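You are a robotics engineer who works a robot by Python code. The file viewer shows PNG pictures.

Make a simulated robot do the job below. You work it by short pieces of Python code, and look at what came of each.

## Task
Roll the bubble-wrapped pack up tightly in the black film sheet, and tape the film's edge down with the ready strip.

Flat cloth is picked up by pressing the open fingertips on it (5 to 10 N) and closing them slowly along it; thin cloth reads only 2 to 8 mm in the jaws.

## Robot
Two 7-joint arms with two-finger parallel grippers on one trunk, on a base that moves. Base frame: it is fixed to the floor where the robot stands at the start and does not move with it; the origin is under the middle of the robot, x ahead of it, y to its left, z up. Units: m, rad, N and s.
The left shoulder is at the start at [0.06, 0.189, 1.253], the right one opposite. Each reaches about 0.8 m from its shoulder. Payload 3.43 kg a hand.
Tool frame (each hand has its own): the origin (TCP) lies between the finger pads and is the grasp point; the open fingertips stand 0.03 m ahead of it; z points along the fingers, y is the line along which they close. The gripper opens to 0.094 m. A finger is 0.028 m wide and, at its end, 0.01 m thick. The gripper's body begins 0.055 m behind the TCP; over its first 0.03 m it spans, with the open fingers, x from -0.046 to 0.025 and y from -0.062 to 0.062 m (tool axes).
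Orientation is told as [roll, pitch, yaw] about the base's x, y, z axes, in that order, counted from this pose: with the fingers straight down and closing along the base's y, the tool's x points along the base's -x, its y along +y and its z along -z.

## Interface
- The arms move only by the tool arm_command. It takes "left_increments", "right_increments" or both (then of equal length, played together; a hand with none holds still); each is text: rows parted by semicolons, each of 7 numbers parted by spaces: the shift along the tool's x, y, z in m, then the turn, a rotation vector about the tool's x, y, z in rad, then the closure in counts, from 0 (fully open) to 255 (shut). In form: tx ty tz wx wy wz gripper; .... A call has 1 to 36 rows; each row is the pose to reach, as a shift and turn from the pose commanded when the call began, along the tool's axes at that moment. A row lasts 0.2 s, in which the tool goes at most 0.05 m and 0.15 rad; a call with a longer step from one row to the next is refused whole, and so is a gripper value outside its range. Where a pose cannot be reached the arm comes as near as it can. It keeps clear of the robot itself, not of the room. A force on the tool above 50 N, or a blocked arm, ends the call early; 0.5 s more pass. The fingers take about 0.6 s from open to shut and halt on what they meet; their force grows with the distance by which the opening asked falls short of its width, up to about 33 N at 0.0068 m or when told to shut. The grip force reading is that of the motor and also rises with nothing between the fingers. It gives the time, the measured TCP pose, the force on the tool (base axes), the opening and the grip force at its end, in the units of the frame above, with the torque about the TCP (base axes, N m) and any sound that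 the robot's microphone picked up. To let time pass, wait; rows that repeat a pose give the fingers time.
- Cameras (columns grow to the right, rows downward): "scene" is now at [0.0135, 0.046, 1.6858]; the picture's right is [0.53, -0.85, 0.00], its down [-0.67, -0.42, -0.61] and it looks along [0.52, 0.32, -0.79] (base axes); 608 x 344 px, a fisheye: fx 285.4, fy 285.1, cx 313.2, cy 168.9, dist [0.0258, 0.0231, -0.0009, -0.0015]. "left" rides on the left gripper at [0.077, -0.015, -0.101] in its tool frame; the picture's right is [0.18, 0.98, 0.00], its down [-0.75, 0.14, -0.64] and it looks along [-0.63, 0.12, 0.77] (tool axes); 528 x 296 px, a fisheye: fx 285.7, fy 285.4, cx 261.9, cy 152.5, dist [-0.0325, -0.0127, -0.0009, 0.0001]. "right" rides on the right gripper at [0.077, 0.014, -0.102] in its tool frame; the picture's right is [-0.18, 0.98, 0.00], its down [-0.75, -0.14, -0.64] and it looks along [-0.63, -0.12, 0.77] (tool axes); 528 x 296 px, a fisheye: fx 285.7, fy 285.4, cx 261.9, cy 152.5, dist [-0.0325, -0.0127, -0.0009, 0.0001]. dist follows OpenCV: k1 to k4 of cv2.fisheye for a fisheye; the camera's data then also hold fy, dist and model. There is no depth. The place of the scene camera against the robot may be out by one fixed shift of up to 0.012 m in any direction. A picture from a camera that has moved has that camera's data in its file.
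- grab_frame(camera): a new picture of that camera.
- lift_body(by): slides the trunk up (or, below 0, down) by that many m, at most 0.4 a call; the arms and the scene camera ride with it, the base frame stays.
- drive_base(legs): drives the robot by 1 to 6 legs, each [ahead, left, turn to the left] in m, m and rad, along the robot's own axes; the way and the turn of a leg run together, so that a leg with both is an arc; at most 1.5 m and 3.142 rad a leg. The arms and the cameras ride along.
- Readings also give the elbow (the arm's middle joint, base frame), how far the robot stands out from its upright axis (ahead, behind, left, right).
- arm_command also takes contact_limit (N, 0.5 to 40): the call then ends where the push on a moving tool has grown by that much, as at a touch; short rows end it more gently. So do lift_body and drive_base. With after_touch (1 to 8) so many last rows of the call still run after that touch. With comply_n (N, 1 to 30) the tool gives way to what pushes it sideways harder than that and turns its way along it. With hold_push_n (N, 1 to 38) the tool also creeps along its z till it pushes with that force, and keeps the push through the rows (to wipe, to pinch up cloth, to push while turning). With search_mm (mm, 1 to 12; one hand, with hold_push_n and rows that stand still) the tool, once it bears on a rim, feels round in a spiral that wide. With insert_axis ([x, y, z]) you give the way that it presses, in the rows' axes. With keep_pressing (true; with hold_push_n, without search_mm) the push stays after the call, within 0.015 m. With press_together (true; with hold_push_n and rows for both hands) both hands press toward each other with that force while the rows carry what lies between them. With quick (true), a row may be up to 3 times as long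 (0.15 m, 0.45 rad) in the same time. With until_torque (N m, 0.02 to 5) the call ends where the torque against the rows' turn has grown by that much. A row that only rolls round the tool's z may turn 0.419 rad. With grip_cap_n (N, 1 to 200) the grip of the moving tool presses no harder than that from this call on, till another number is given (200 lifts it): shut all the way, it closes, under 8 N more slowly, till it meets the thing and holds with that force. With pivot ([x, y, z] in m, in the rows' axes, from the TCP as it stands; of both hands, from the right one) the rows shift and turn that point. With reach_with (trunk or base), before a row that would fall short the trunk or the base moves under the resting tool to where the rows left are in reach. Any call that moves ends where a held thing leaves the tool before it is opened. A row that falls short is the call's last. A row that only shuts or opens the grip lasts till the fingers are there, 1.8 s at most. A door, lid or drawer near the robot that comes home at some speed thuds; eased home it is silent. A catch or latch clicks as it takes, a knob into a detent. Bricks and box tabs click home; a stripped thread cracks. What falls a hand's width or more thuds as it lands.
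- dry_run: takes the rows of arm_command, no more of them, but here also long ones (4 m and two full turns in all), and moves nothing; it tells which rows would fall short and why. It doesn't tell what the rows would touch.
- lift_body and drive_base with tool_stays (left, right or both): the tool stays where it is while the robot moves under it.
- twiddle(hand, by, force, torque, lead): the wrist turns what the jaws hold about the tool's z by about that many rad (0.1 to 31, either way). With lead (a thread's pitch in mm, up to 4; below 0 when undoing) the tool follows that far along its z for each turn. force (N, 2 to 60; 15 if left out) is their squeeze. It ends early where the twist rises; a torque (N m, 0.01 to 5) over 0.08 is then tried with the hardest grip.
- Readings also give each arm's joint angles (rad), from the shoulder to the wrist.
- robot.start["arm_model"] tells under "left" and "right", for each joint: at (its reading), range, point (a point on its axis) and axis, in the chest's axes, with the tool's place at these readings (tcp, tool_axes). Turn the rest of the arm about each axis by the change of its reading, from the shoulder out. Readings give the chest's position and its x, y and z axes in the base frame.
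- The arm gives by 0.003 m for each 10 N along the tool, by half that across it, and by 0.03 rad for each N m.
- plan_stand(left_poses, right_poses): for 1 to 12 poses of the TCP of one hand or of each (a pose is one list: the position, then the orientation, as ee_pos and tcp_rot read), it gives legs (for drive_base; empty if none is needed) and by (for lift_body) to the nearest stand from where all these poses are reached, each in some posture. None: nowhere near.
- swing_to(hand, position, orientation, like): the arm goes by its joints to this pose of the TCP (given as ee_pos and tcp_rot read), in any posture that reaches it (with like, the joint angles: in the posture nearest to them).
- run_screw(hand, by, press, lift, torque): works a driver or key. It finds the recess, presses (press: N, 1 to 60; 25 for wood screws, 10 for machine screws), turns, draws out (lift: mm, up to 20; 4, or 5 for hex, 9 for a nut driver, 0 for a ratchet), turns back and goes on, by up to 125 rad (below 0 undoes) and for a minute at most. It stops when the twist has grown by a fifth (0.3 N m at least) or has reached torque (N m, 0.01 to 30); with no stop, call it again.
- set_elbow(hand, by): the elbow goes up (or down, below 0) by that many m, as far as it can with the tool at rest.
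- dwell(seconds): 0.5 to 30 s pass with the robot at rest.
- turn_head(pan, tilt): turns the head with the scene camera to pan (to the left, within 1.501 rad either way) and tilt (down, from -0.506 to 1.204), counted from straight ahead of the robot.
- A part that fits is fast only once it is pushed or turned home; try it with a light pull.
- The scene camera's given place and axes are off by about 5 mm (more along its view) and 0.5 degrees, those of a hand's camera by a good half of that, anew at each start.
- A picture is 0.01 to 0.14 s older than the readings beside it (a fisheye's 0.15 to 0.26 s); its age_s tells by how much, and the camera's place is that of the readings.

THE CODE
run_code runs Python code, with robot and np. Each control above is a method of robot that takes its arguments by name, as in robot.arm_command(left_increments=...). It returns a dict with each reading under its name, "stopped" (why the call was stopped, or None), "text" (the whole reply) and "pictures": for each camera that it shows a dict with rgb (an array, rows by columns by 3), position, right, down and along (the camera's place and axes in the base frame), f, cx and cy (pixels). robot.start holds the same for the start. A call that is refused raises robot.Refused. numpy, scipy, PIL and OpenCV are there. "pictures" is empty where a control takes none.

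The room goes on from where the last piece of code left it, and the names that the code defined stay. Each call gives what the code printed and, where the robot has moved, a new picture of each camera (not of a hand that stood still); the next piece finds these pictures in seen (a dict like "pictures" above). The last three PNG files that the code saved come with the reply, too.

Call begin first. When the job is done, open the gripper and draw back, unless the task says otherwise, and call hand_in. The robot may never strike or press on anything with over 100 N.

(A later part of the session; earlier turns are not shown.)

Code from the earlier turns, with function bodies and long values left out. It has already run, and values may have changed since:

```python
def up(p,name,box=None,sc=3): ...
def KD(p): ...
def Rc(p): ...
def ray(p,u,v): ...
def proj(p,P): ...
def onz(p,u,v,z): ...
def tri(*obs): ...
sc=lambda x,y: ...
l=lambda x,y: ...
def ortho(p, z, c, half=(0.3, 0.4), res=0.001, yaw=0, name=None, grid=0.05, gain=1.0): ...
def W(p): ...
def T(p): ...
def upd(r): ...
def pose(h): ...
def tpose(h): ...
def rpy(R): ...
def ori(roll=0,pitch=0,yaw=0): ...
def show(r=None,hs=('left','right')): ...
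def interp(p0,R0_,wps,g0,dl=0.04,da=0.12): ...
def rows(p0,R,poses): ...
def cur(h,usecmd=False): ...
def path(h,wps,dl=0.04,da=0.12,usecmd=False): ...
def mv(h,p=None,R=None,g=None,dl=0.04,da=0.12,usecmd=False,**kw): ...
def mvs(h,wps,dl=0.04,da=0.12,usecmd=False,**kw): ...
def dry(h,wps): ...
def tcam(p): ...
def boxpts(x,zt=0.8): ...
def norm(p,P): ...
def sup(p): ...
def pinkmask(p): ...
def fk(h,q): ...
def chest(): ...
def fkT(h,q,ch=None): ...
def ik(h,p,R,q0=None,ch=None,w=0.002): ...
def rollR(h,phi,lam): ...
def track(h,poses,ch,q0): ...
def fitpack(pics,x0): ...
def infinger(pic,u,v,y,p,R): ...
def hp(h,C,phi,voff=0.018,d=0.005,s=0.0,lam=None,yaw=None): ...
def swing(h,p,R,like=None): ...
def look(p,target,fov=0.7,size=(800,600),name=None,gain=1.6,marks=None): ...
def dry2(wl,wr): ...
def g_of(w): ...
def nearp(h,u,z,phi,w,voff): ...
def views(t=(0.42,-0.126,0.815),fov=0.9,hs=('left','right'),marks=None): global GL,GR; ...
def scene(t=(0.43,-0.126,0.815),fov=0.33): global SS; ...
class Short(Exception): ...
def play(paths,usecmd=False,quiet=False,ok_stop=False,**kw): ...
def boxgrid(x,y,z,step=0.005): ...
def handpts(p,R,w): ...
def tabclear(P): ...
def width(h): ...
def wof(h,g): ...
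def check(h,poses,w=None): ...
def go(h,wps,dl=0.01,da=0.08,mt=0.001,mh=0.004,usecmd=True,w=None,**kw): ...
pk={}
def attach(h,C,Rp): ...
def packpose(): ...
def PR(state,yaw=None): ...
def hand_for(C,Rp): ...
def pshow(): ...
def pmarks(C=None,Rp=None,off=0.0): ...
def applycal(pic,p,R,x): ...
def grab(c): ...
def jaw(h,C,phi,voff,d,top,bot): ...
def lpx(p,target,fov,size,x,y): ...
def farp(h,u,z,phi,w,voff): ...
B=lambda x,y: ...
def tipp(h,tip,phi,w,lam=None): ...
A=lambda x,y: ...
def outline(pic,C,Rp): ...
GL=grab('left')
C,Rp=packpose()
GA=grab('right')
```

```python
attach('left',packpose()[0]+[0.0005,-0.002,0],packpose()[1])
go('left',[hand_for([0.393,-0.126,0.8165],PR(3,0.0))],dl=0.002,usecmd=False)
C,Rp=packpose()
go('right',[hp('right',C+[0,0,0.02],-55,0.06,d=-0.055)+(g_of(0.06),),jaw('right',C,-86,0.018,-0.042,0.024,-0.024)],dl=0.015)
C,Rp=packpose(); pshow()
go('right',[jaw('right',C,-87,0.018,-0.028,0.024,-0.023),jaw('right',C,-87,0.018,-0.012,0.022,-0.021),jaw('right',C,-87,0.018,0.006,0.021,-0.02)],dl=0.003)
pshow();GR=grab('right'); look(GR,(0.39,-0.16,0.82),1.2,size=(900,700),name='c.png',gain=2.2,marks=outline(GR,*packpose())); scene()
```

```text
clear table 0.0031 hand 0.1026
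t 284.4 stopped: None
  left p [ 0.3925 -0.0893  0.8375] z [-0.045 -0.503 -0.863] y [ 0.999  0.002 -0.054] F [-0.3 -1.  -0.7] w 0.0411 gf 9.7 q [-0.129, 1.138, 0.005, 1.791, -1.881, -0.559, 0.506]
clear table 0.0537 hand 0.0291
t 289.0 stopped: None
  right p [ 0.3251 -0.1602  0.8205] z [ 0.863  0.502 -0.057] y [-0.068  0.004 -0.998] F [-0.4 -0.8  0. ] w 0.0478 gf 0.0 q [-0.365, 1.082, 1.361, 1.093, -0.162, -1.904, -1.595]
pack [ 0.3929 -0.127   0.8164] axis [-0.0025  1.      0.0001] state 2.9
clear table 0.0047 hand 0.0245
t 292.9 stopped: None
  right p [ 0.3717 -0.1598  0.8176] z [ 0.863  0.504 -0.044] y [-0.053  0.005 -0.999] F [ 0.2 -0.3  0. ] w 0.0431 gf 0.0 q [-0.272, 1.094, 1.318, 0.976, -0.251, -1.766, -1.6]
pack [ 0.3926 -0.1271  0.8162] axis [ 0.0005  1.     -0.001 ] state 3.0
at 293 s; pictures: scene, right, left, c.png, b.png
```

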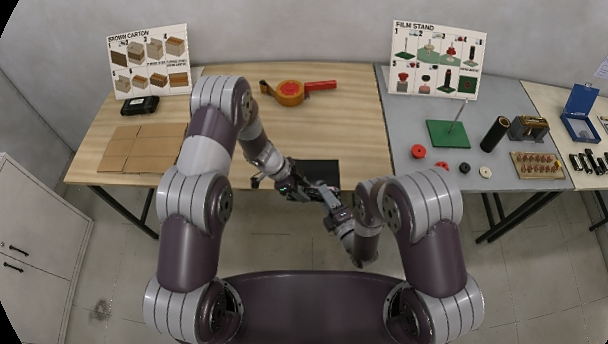

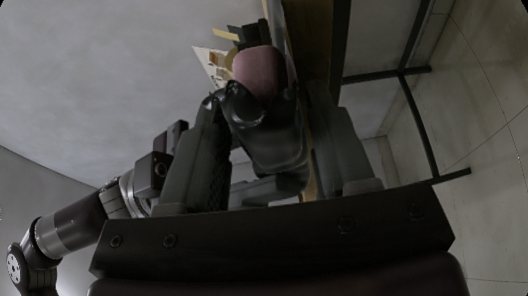

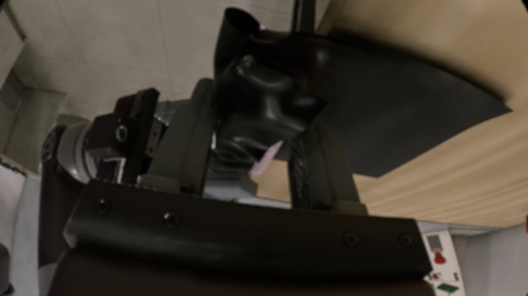

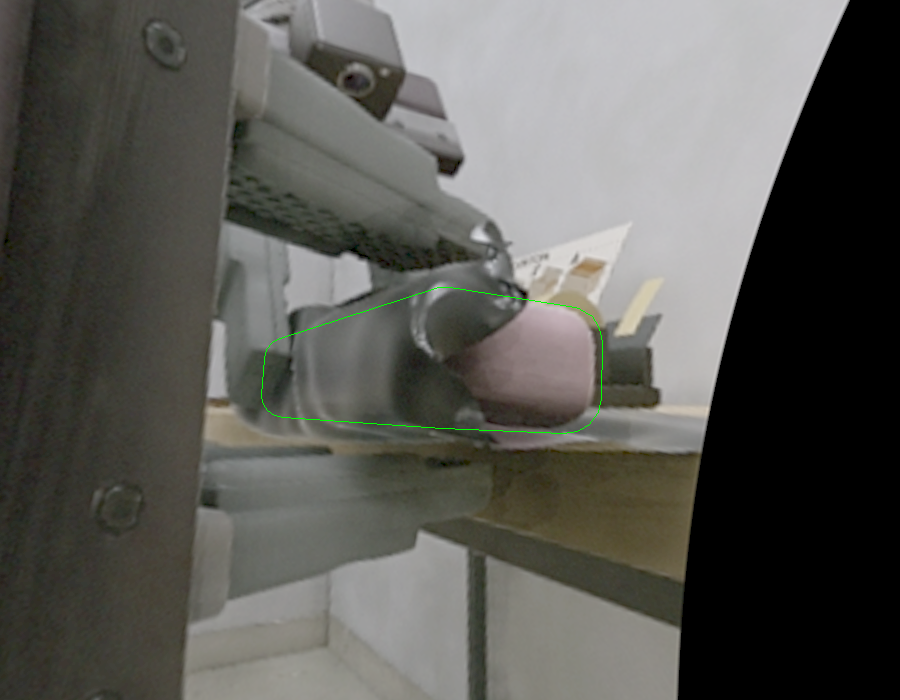

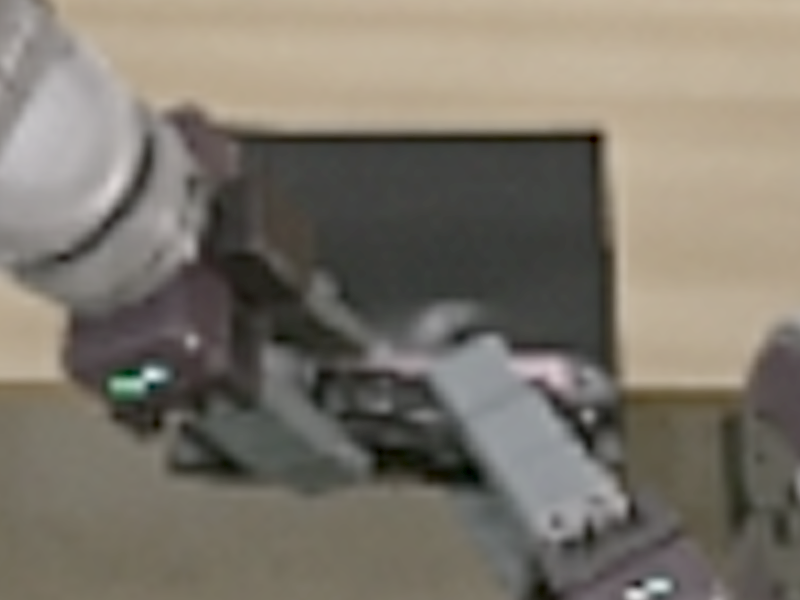

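```python
mv('right',None,None,g=255,usecmd=True)
C,Rp=packpose(); attach('right',C,Rp)
mv('left',None,None,g=g_of(0.052))
go('left',[hp('left',C,3,0.035,d=-0.045)+(g_of(0.052),)],dl=0.006,usecmd=False)
go('left',[hp('left',C+[0.02,0,0.0],-25,0.12,d=-0.035)+(0,)],dl=0.015)
def support(th,layers=1): 
    t=np.radians(th); return 0.0135*abs(np.sin(t))+0.0055*abs(np.cos(t))+0.007+0.0014*layers
def rollpath(ths,us,gap=0.001,layers=1,v=-0.126,margin=0.0015):
    out=[]; w=width(pk['h'])
    for th,u in zip(ths,us):
        z=0.7997+support(th,layers)+gap; lift=0
        while tabclear(handpts(*hand_for([u,v,z+lift],PR(th))[:2],w))<margin and lift<0.03: lift+=0.0005
        out.append(hand_for([u,v,z+lift],PR(th))); print('%d u %.4f z %.4f lift %.4f'%(th,u,z+lift,lift))
    return out
ths=[10,20,30,40,50,60,70,80,90,100,110,120,128,135]
wp=rollpath(ths,np.interp(ths,[3,20,35,50,70,90,135],[0.393,0.397,0.402,0.407,0.413,0.418,0.419]))
show();pshow();views(t=(0.39,-0.126,0.82),fov=1.2); scene()
```

```text
t 294.8 stopped: None
  right p [ 0.3715 -0.1597  0.8174] z [ 0.864  0.501 -0.05 ] y [-0.057 -0.001 -0.998] F [ 1.   0.  -0.1] w 0.0286 gf 9.5 q [-0.276, 1.089, 1.319, 0.981, -0.248, -1.761, -1.602]
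  >> left_mean force: [-0.19, -0.23, 0.74]
  >> right_mean force: [0.35, -0.04, -0.32]
t 295.8 stopped: None
  left p [ 0.3927 -0.0888  0.8371] z [-0.049 -0.504 -0.862] y [ 0.998 -0.001 -0.056] F [ 0.3 -0.1  0.6] w 0.0522 gf 0.1 q [-0.129, 1.127, 0.0, 1.796, -1.895, -0.562, 0.52]
  >> left_mean force: [0.05, -0.18, 0.47]
  >> right_mean force: [0.1, 0.1, -0.02]
clear table 0.0078 hand 0.0316
t 298.1 stopped: None
  left p [ 0.3963 -0.0763  0.8861] z [-0.049 -0.504 -0.862] y [ 0.998 -0.001 -0.056] F [-0.1  0.2  0.3] w 0.0522 gf 0.0 q [-0.098, 1.002, -0.031, 1.876, -2.032, -0.6, 0.648]
clear table 0.0532 hand 0.0618
t 300.2 stopped: None
  left p [0.3857 0.0084 0.8732] z [ 0.366 -0.498 -0.786] y [ 0.905 -0.004  0.424] F [-0.2  0.4  0.1] w 0.094 gf 0.0 q [0.15, 0.805, 0.377, 1.981, -1.066, -0.679, -0.789]
10 u 0.3946 z 0.8169 lift 0.0000
20 u 0.3970 z 0.8189 lift 0.0000
30 u 0.4003 z 0.8206 lift 0.0000
40 u 0.4037 z 0.8220 lift 0.0000
50 u 0.4070 z 0.8230 lift 0.0000
60 u 0.4100 z 0.8235 lift 0.0000
70 u 0.4130 z 0.8237 lift 0.0000
80 u 0.4155 z 0.8233 lift 0.0000
90 u 0.4180 z 0.8226 lift 0.0000
100 u 0.4182 z 0.8233 lift 0.0000
110 u 0.4184 z 0.8237 lift 0.0000
120 u 0.4187 z 0.8240 lift 0.0005
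128 u 0.4188 z 0.8256 lift 0.0025
135 u 0.4190 z 0.8270 lift 0.0045
t 300.2 stopped: None
  left p [0.3857 0.0084 0.8732] z [ 0.366 -0.498 -0.786] y [ 0.905 -0.004  0.424] F [-0.2  0.4  0.1] w 0.094 gf 0.0 q [0.15, 0.805, 0.377, 1.981, -1.066, -0.679, -0.789]
  right p [ 0.3723 -0.162   0.8187] z [ 0.865  0.499 -0.045] y [-0.052  0.001 -0.999] F [-0.4 -1.  -0.5] w 0.0284 gf 9.3 q [-0.271, 1.094, 1.319, 0.974, -0.251, -1.768, -1.606]
pack [ 0.3935 -0.1293  0.8182] axis [0.0026 1.     0.0006] state 2.8
at 301 s; pictures: scene, right, left, a.png, b.png
```

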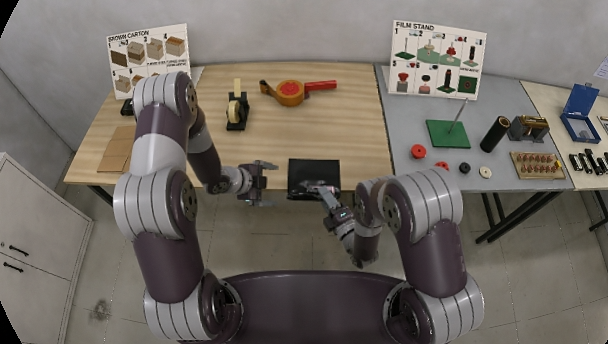

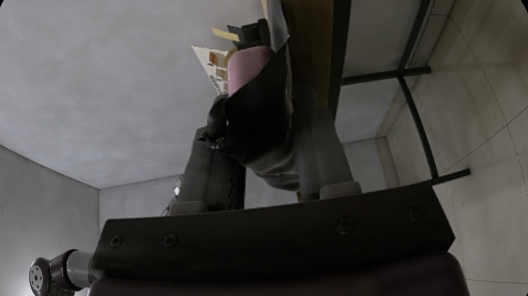

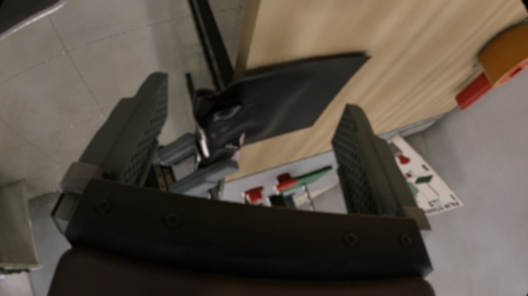

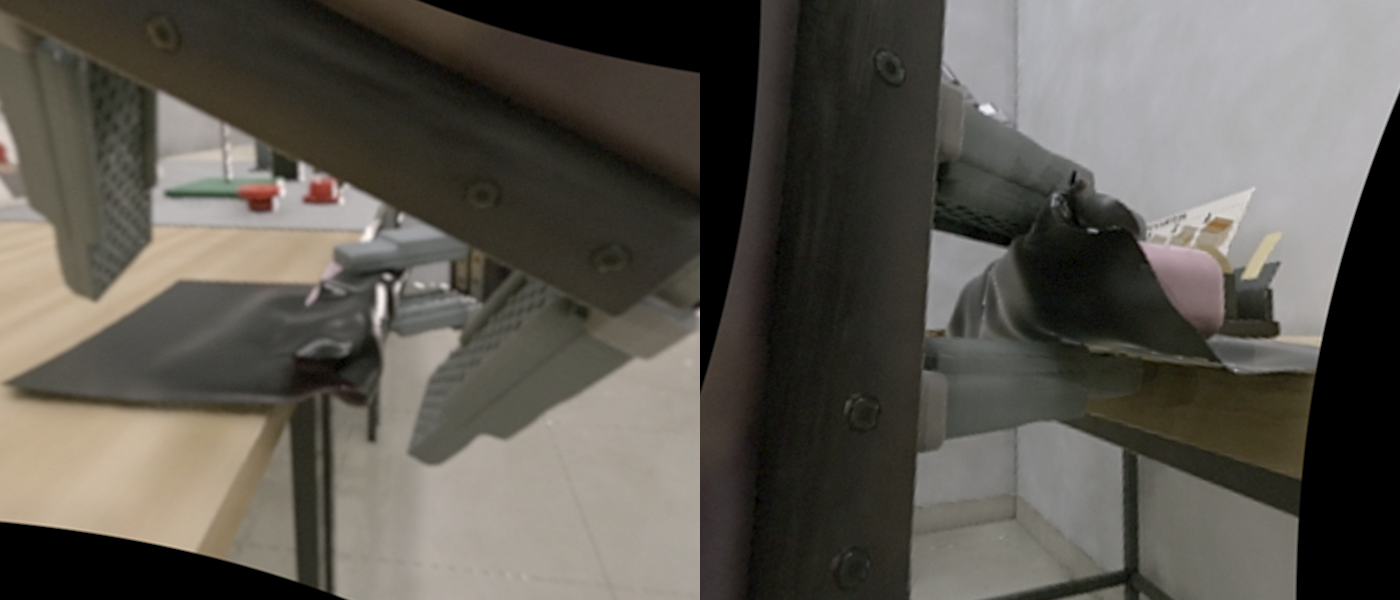

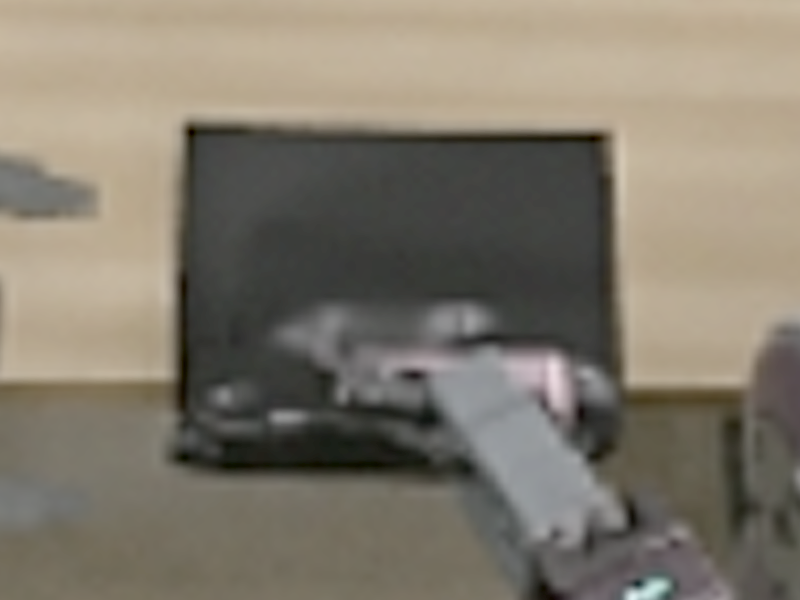

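```python
go('right',wp[:5],dl=0.003,da=0.05,usecmd=False,mt=0.0005)
pshow()
go('right',wp[5:9],dl=0.003,da=0.05,mt=0.0005)
pshow();views(t=(0.42,-0.126,0.82),fov=1.1); scene()
```

```text
clear table 0.0055 hand 0.1189
t 305.8 stopped: None
  right p [ 0.393  -0.1583  0.8387] z [ 0.551  0.498 -0.67 ] y [-0.772  0.001 -0.635] F [-0.   0.2 -0.5] w 0.0286 gf 9.9 q [-0.197, 0.597, 1.073, 1.496, -0.52, -0.86, -1.044]
pack [ 0.4069 -0.1257  0.8227] axis [ 0.003   1.     -0.0032] state 50.3
clear table 0.0078 hand 0.1189
t 309.6 stopped: None
  right p [ 0.4176 -0.1578  0.8426] z [-0.002  0.505 -0.863] y [-1.     0.     0.003] F [-0.4 -0.6 -0.2] w 0.0285 gf 10.3 q [-0.127, 1.011, 0.23, 1.606, -1.932, -0.564, 0.574]
pack [ 0.4181 -0.125   0.8216] axis [0.     1.     0.0036] state 89.9
at 310 s; pictures: scene, right, a.png, b.png
```

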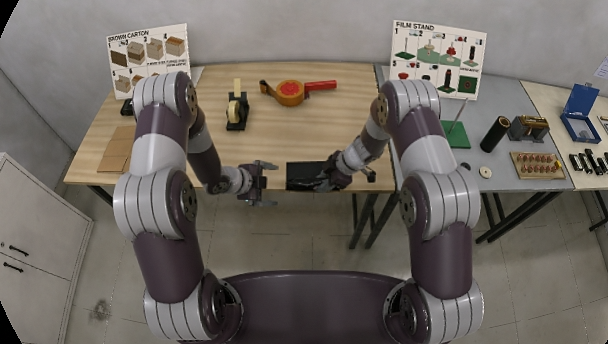

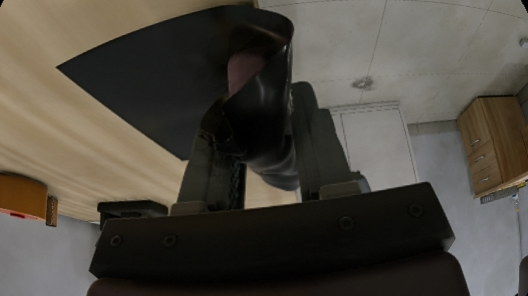

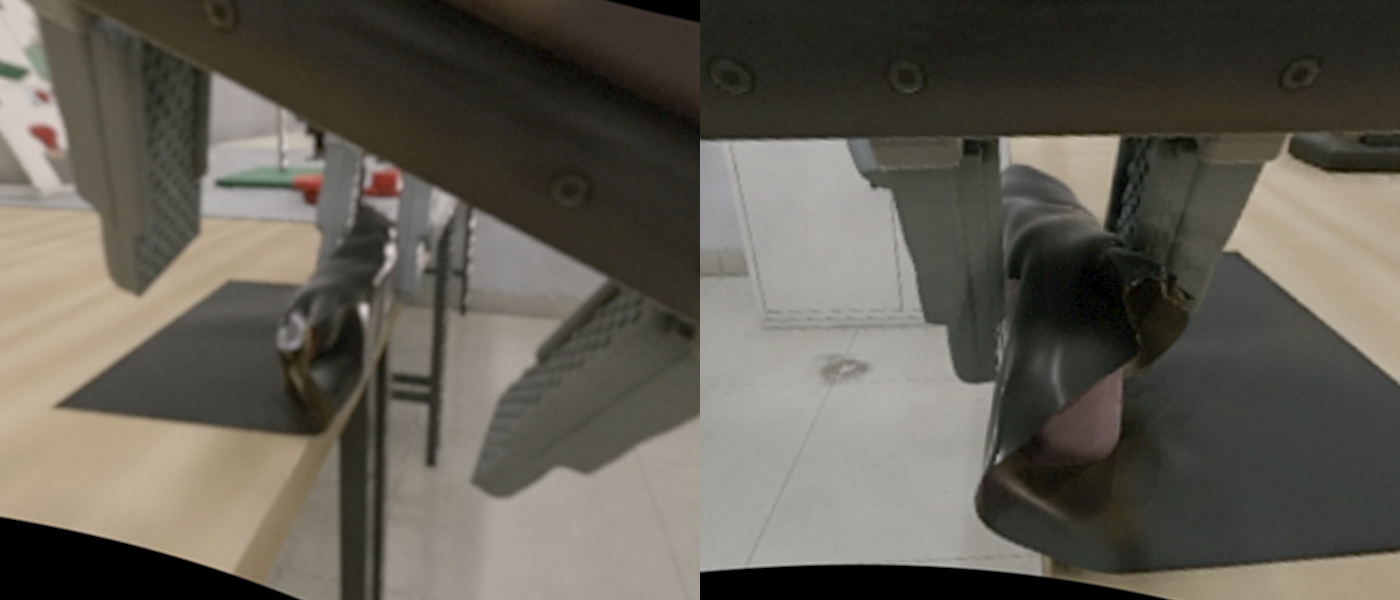

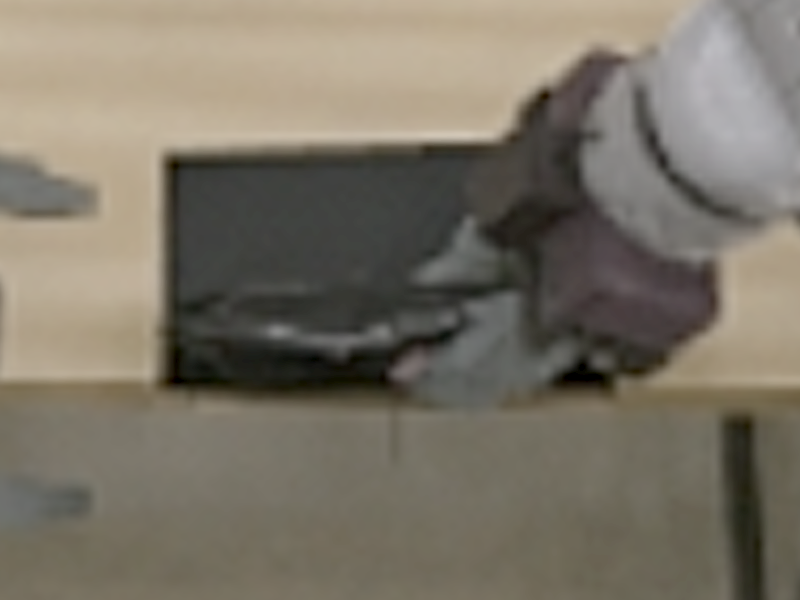

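```python
C,Rp=packpose()
go('left',[hp('left',C,-50,0.03,d=-0.05)+(0,)],dl=0.015)
GL=grab('left'); look(GL,(0.41,-0.115,0.825),0.9,size=(1000,800),name='a.png',gain=2.4)
GR=grab('right'); look(GR,(0.41,-0.14,0.83),0.6,size=(900,800),name='c.png',gain=2.4);scene()
```

```text
clear table 0.0558 hand 0.0404
t 311.4 stopped: None
  left p [ 0.3589 -0.0814  0.8703] z [ 0.664 -0.499 -0.557] y [0.644 0.002 0.765] F [-0.7  0.1  0.7] w 0.094 gf 0.0 q [-0.192, 0.84, 0.682, 1.979, -0.393, -1.309, -1.335]
at 311 s; pictures: scene, left, a.png, c.png, b.png
```

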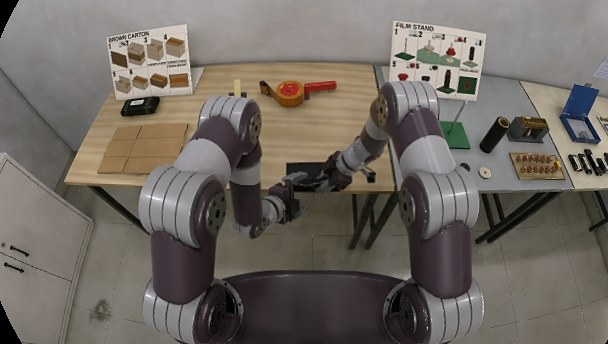

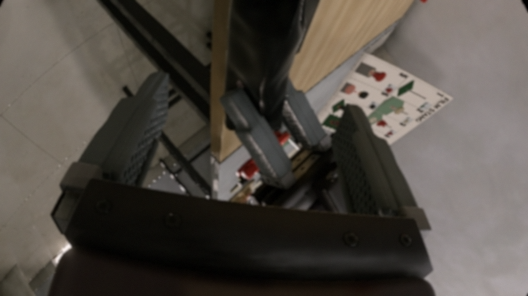

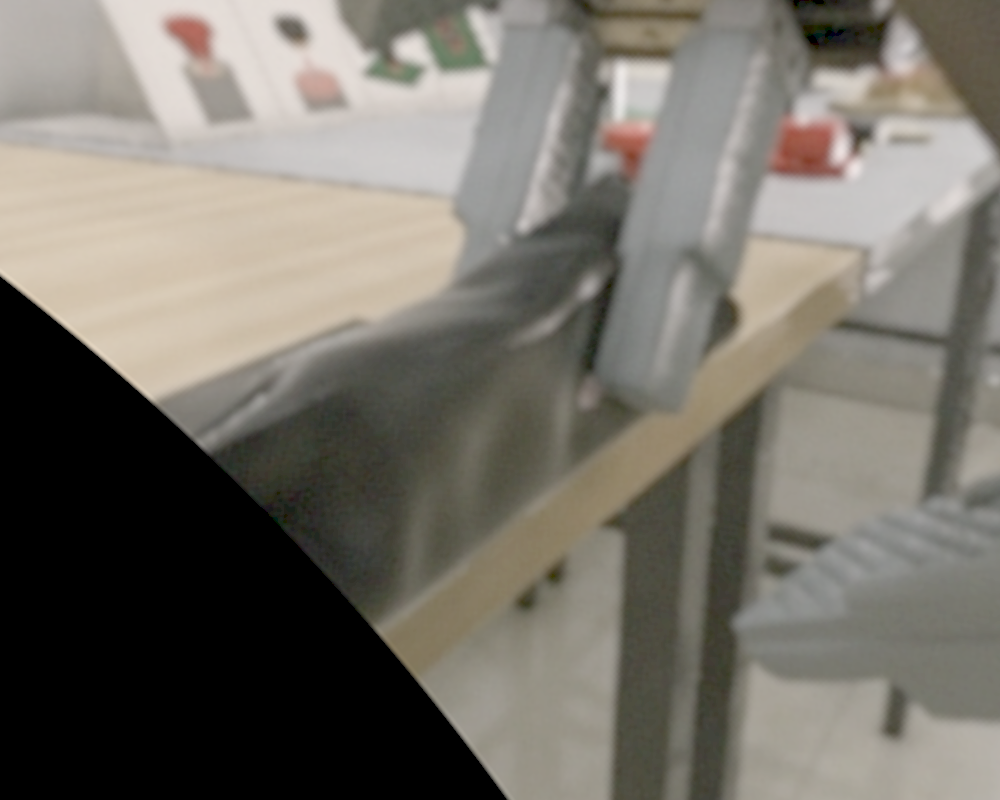

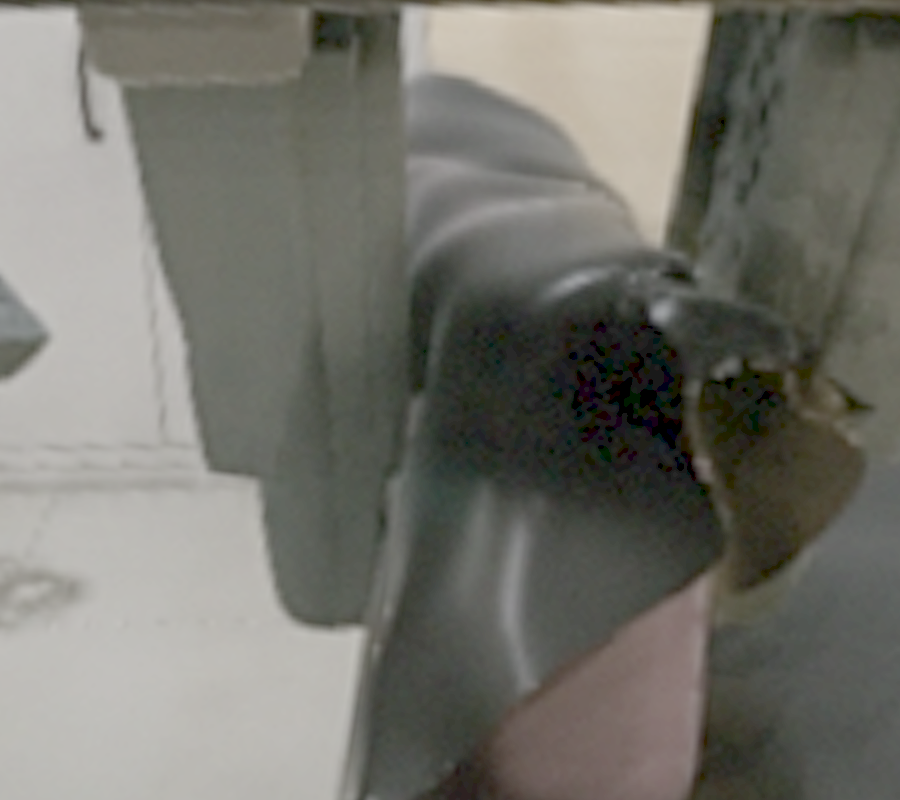

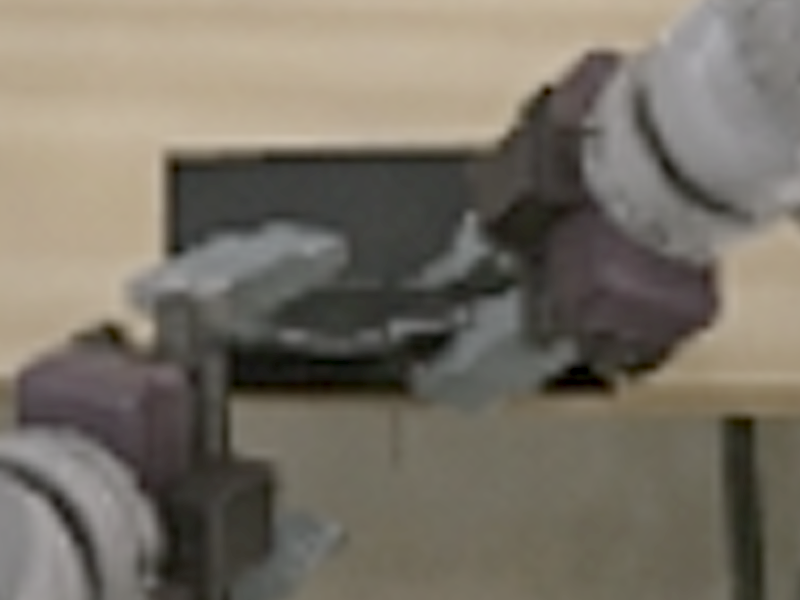

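```python
C,Rp=packpose()
go('left',[hp('left',C+[0,0,0.005],-45,0.10,d=-0.045)+(0,)],dl=0.015)
go('right',wp[9:],dl=0.003,da=0.05,mt=0.0005)
pshow();views(t=(0.42,-0.126,0.82),fov=1.1,marks=pmarks()); scene()
```

```text
clear table 0.0551 hand 0.0530
t 312.9 stopped: None
  left p [ 0.3687 -0.0089  0.8787] z [ 0.61  -0.501 -0.614] y [ 0.709 -0.001  0.706] F [ 0.1 -0.2  0.1] w 0.094 gf 0.0 q [0.131, 0.787, 0.623, 2.009, -0.703, -1.112, -1.332]
clear table 0.0016 hand 0.1056
t 316.9 stopped: None
  right p [ 0.4338 -0.1565  0.8403] z [-0.615  0.502 -0.608] y [-0.703  0.001  0.711] F [0.3 0.2 0.2] w 0.0285 gf 9.6 q [-0.096, 1.758, -0.182, 0.656, -2.545, -1.639, 1.705]
pack [ 0.4193 -0.1238  0.8251] axis [ 0.0006  1.     -0.0003] state 135.1
at 317 s; pictures: scene, right, left, a.png, b.png
```

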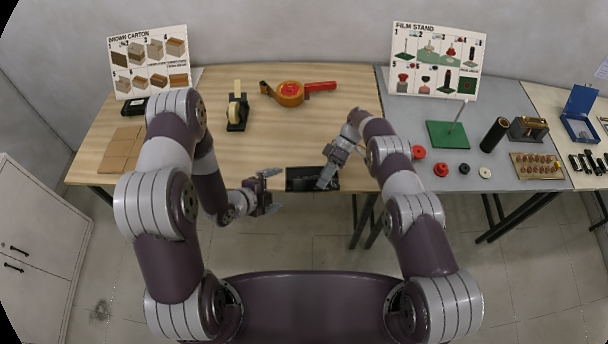

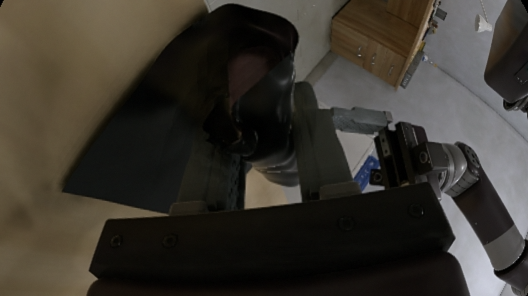

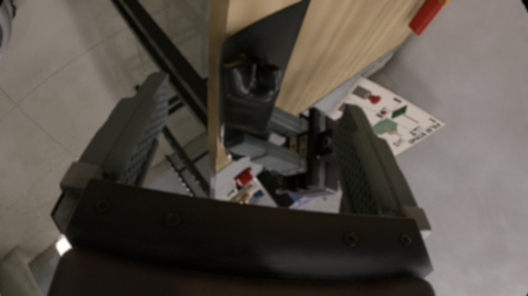

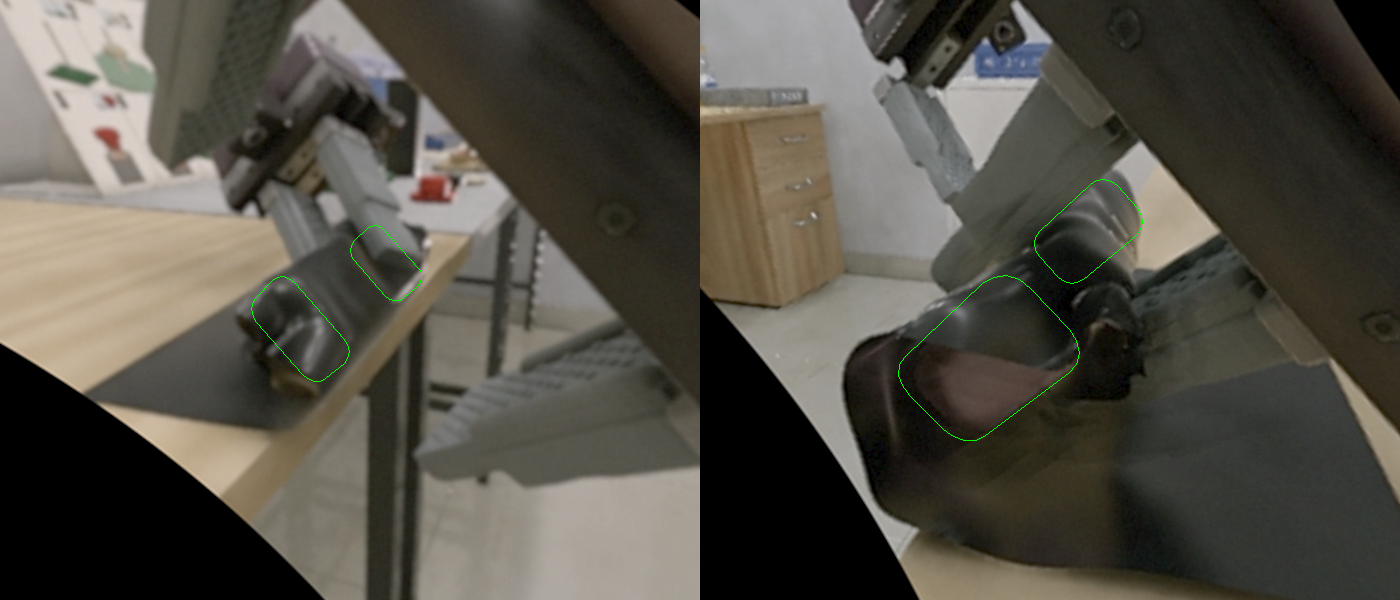

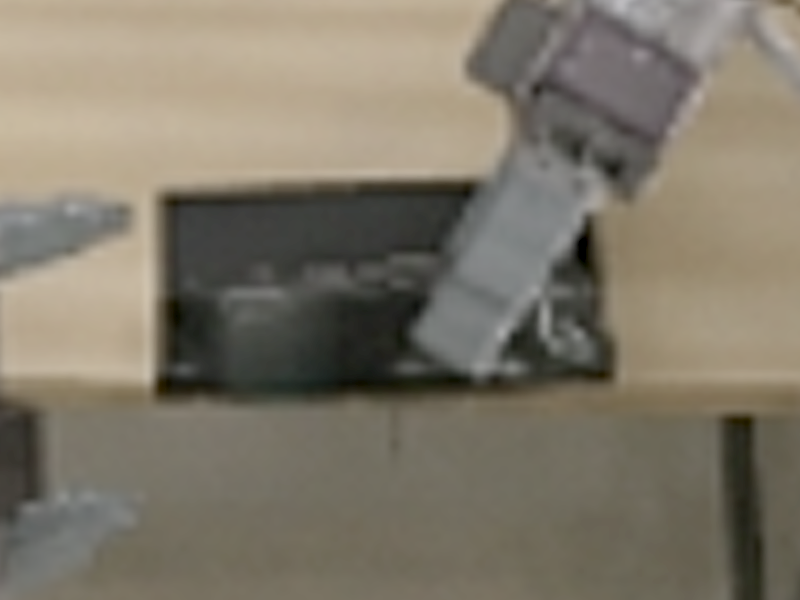

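```python
C,Rp=packpose()
go('left',[hp('left',[0.46,-0.126,0.90],0,0.11,d=0,lam=20)+(0,)],dl=0.015)
GL=grab('left'); ortho(GL,0.801,(0.45,-0.125),(0.09,0.13),res=0.0003,name='a.png',gain=2.2)
look(GL,(0.43,-0.10,0.815),0.9,size=(1000,800),name='c.png',gain=2.4,marks=outline(GL,*packpose()));
SS=grab('scene'); ortho(SS,0.801,(0.45,-0.125),(0.09,0.13),res=0.0003,name='b.png',gain=2.0); pshow()
```

```text
clear table 0.0532 hand 0.1026
t 319.6 stopped: None
  left p [ 0.4595 -0.0062  0.9276] z [-0.002 -0.342 -0.94 ] y [ 1.     0.    -0.002] F [ 1.5  0.2 -0.1] w 0.094 gf 0.0 q [-0.002, 1.016, -0.173, 1.747, -2.534, -0.644, 1.059]
pack [ 0.4196 -0.1237  0.825 ] axis [0.0006 1.     0.0007] state 135.1
at 320 s; pictures: scene, left, a.png, c.png, b.png
```

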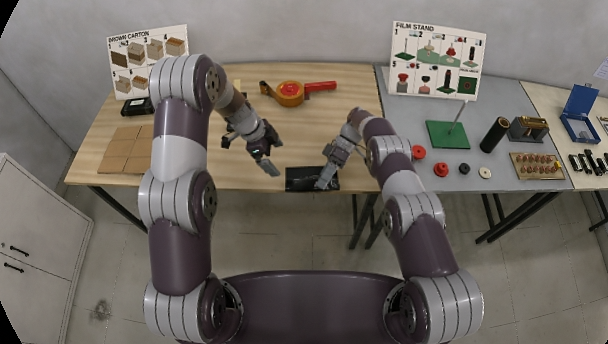

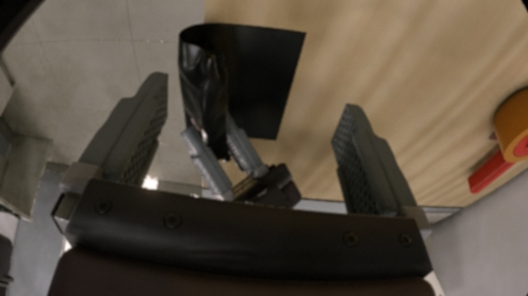

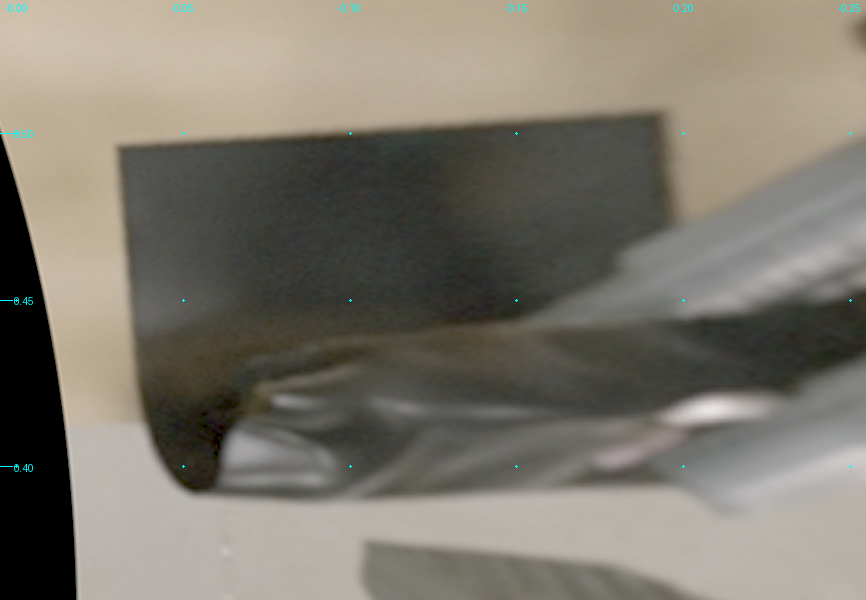

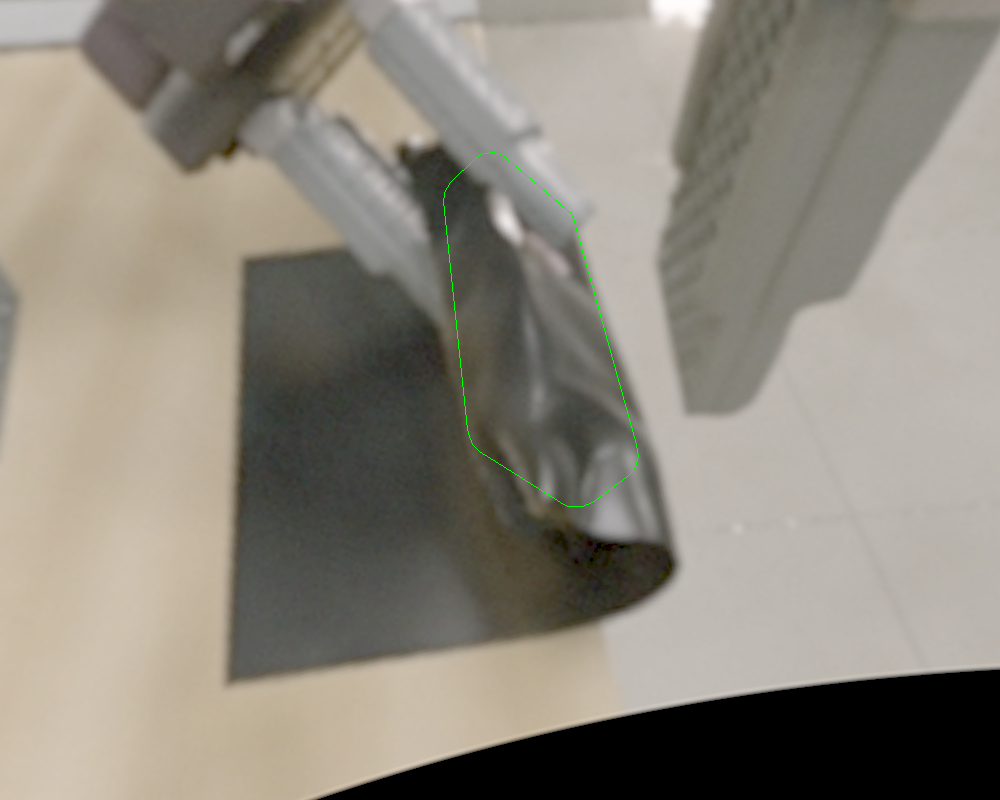

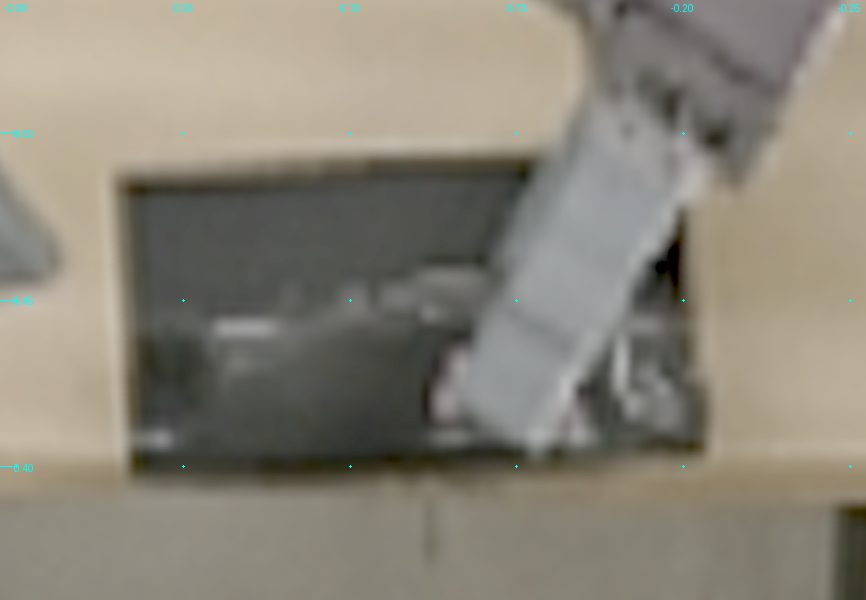

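```python
go('left',[tipp('left',[0.477,-0.075,0.83],0,0,lam=20)],dl=0.015,w=0.002)
go('left',[tipp('left',[0.477,-0.075,0.811],0,0,lam=20)],dl=0.005,w=0.002)
r=go('left',[tipp('left',[0.477,-0.075,0.801],0,0,lam=20)],dl=0.001,w=0.002,mt=-1,contact_limit=1.5)
p,R=tpose('left'); print(p+0.03*R[:,2])
r=mv('left',p+[0.007,-0.008,0],R,dl=0.0012,hold_push_n=1.5)
print(T(r['right_wrist_force']))
GL=grab('left'); ortho(GL,0.801,(0.45,-0.125),(0.09,0.13),res=0.0003,name='a.png',gain=2.2)
SS=grab('scene'); ortho(SS,0.801,(0.45,-0.125),(0.09,0.13),res=0.0003,name='b.png',gain=2.0); pshow()
```

```text
clear table 0.0252 hand 0.0546
t 321.8 stopped: None
  left p [ 0.4764 -0.0643  0.8564] z [-0.003 -0.338 -0.941] y [ 1.    -0.003 -0.002] F [-0.5  0.4 -0.1] w 0.0643 gf 0.1 q [-0.131, 1.223, -0.145, 1.55, -2.475, -0.574, 1.115]
clear table 0.0062 hand 0.0505
t 323.3 stopped: None
  left p [ 0.4773 -0.0657  0.8398] z [-0.003 -0.338 -0.941] y [ 1.    -0.003 -0.002] F [0.4 0.2 0. ] w 0.0397 gf 0.0 q [-0.131, 1.267, -0.134, 1.515, -2.457, -0.56, 1.093]
clear table -0.0038 hand 0.0502
t 325.5 stopped: stopped in row 7 (left hand): the force on the tool changed by as much as was asked; the commanded pose now lies on the row's line, as far along as the tool got
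  left p [ 0.4777 -0.0648  0.8341] z [-0.004 -0.343 -0.939] y [ 1.    -0.004 -0.003] F [ 0.2  0.1 -0.3] w 0.0046 gf 0.0 q [-0.129, 1.279, -0.133, 1.501, -2.449, -0.562, 1.084]
[ 0.4775 -0.0751  0.8059]
t 327.8 stopped: None
  left p [ 0.4837 -0.0723  0.8336] z [-0.001 -0.341 -0.94 ] y [ 1.    -0.005  0.001] F [-1.1 -0.3  0.1] w 0.0 gf 15.5 q [-0.143, 1.297, -0.14, 1.468, -2.464, -0.571, 1.115]
[-0.17   -0.1453  1.4   ]
pack [ 0.4193 -0.1239  0.8251] axis [-0.0015  1.      0.0027] state 135.2
at 328 s; pictures: scene, left, a.png, b.png
```

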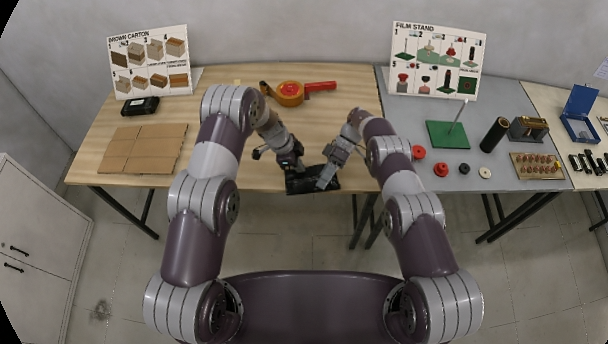

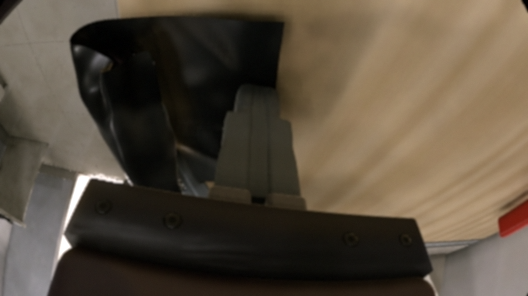

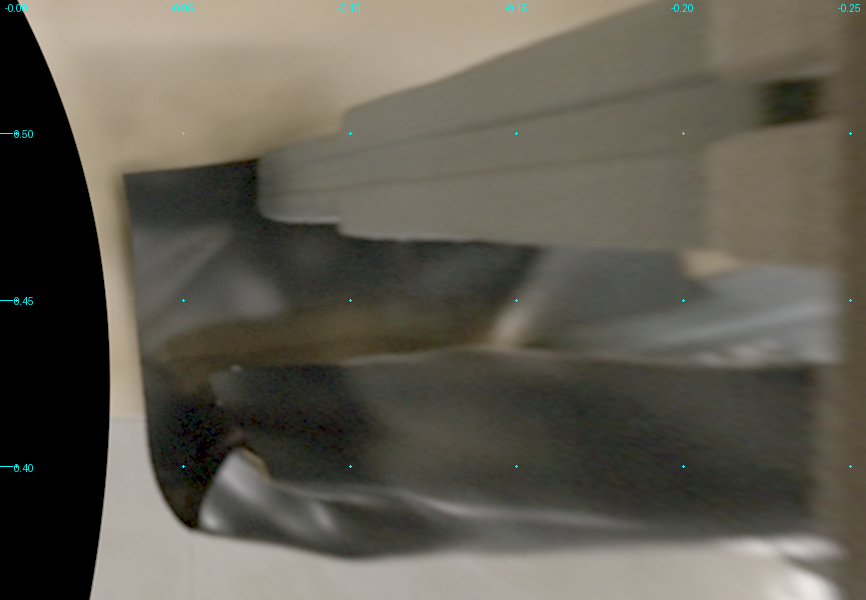

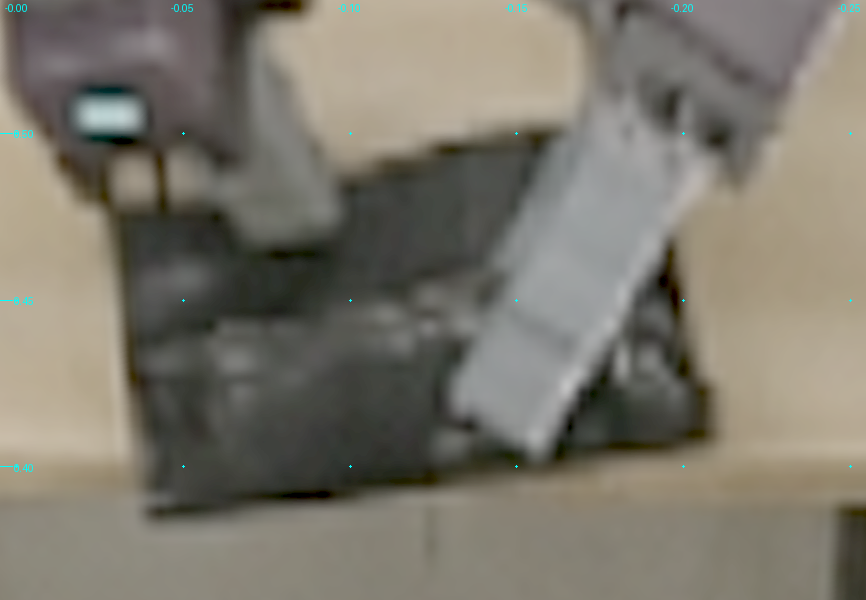

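```python
p,R=tpose('left')
mv('left',p+[0,0.005,0.03],R,dl=0.008)
go('left',[hp('left',[0.44,-0.126,0.885],0,0.12,d=0,lam=25)+(0,)],dl=0.015,w=0.094)
GL=grab('left'); GR=grab('right'); pshow()
look(GL,(0.42,-0.10,0.815),0.9,size=(1000,800),name='a.png',gain=2.4,marks=outline(GL,*packpose()));
look(GR,(0.42,-0.16,0.82),1.1,size=(1000,800),name='c.png',gain=2.6,marks=outline(GR,*packpose()));
SS=grab('scene'); ortho(SS,0.82,(0.43,-0.125),(0.09,0.13),res=0.0003,name='b.png',gain=2.0); show()
```

```text
t 329.2 stopped: None
  left p [ 0.483  -0.0683  0.8632] z [-0.001 -0.341 -0.94 ] y [ 1.    -0.005  0.001] F [ 1.  -0.4  0.2] w 0.0 gf 14.5 q [-0.133, 1.218, -0.143, 1.522, -2.492, -0.595, 1.138]
clear table 0.0375 hand 0.0514
t 331.3 stopped: None
  left p [0.4419 0.0065 0.9109] z [ 0.002 -0.421 -0.907] y [1.    0.002 0.002] F [-0.3  0.5  0.1] w 0.0936 gf 0.0 q [0.065, 0.993, -0.082, 1.782, -2.351, -0.632, 0.812]
pack [ 0.4193 -0.1238  0.825 ] axis [-0.0015  1.      0.0008] state 135.2
t 331.3 stopped: None
  left p [0.4419 0.0065 0.9109] z [ 0.002 -0.421 -0.907] y [1.    0.002 0.002] F [-0.3  0.5  0.1] w 0.0936 gf 0.0 q [0.065, 0.993, -0.082, 1.782, -2.351, -0.632, 0.812]
  right p [ 0.4339 -0.1564  0.8402] z [-0.617  0.501 -0.606] y [-0.701 -0.001  0.713] F [-0.5 -0.5  2. ] w 0.0285 gf 9.9 q [-0.096, 1.758, -0.182, 0.656, -2.543, -1.639, 1.703]
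at 331 s; pictures: scene, left, a.png, c.png, b.png
```

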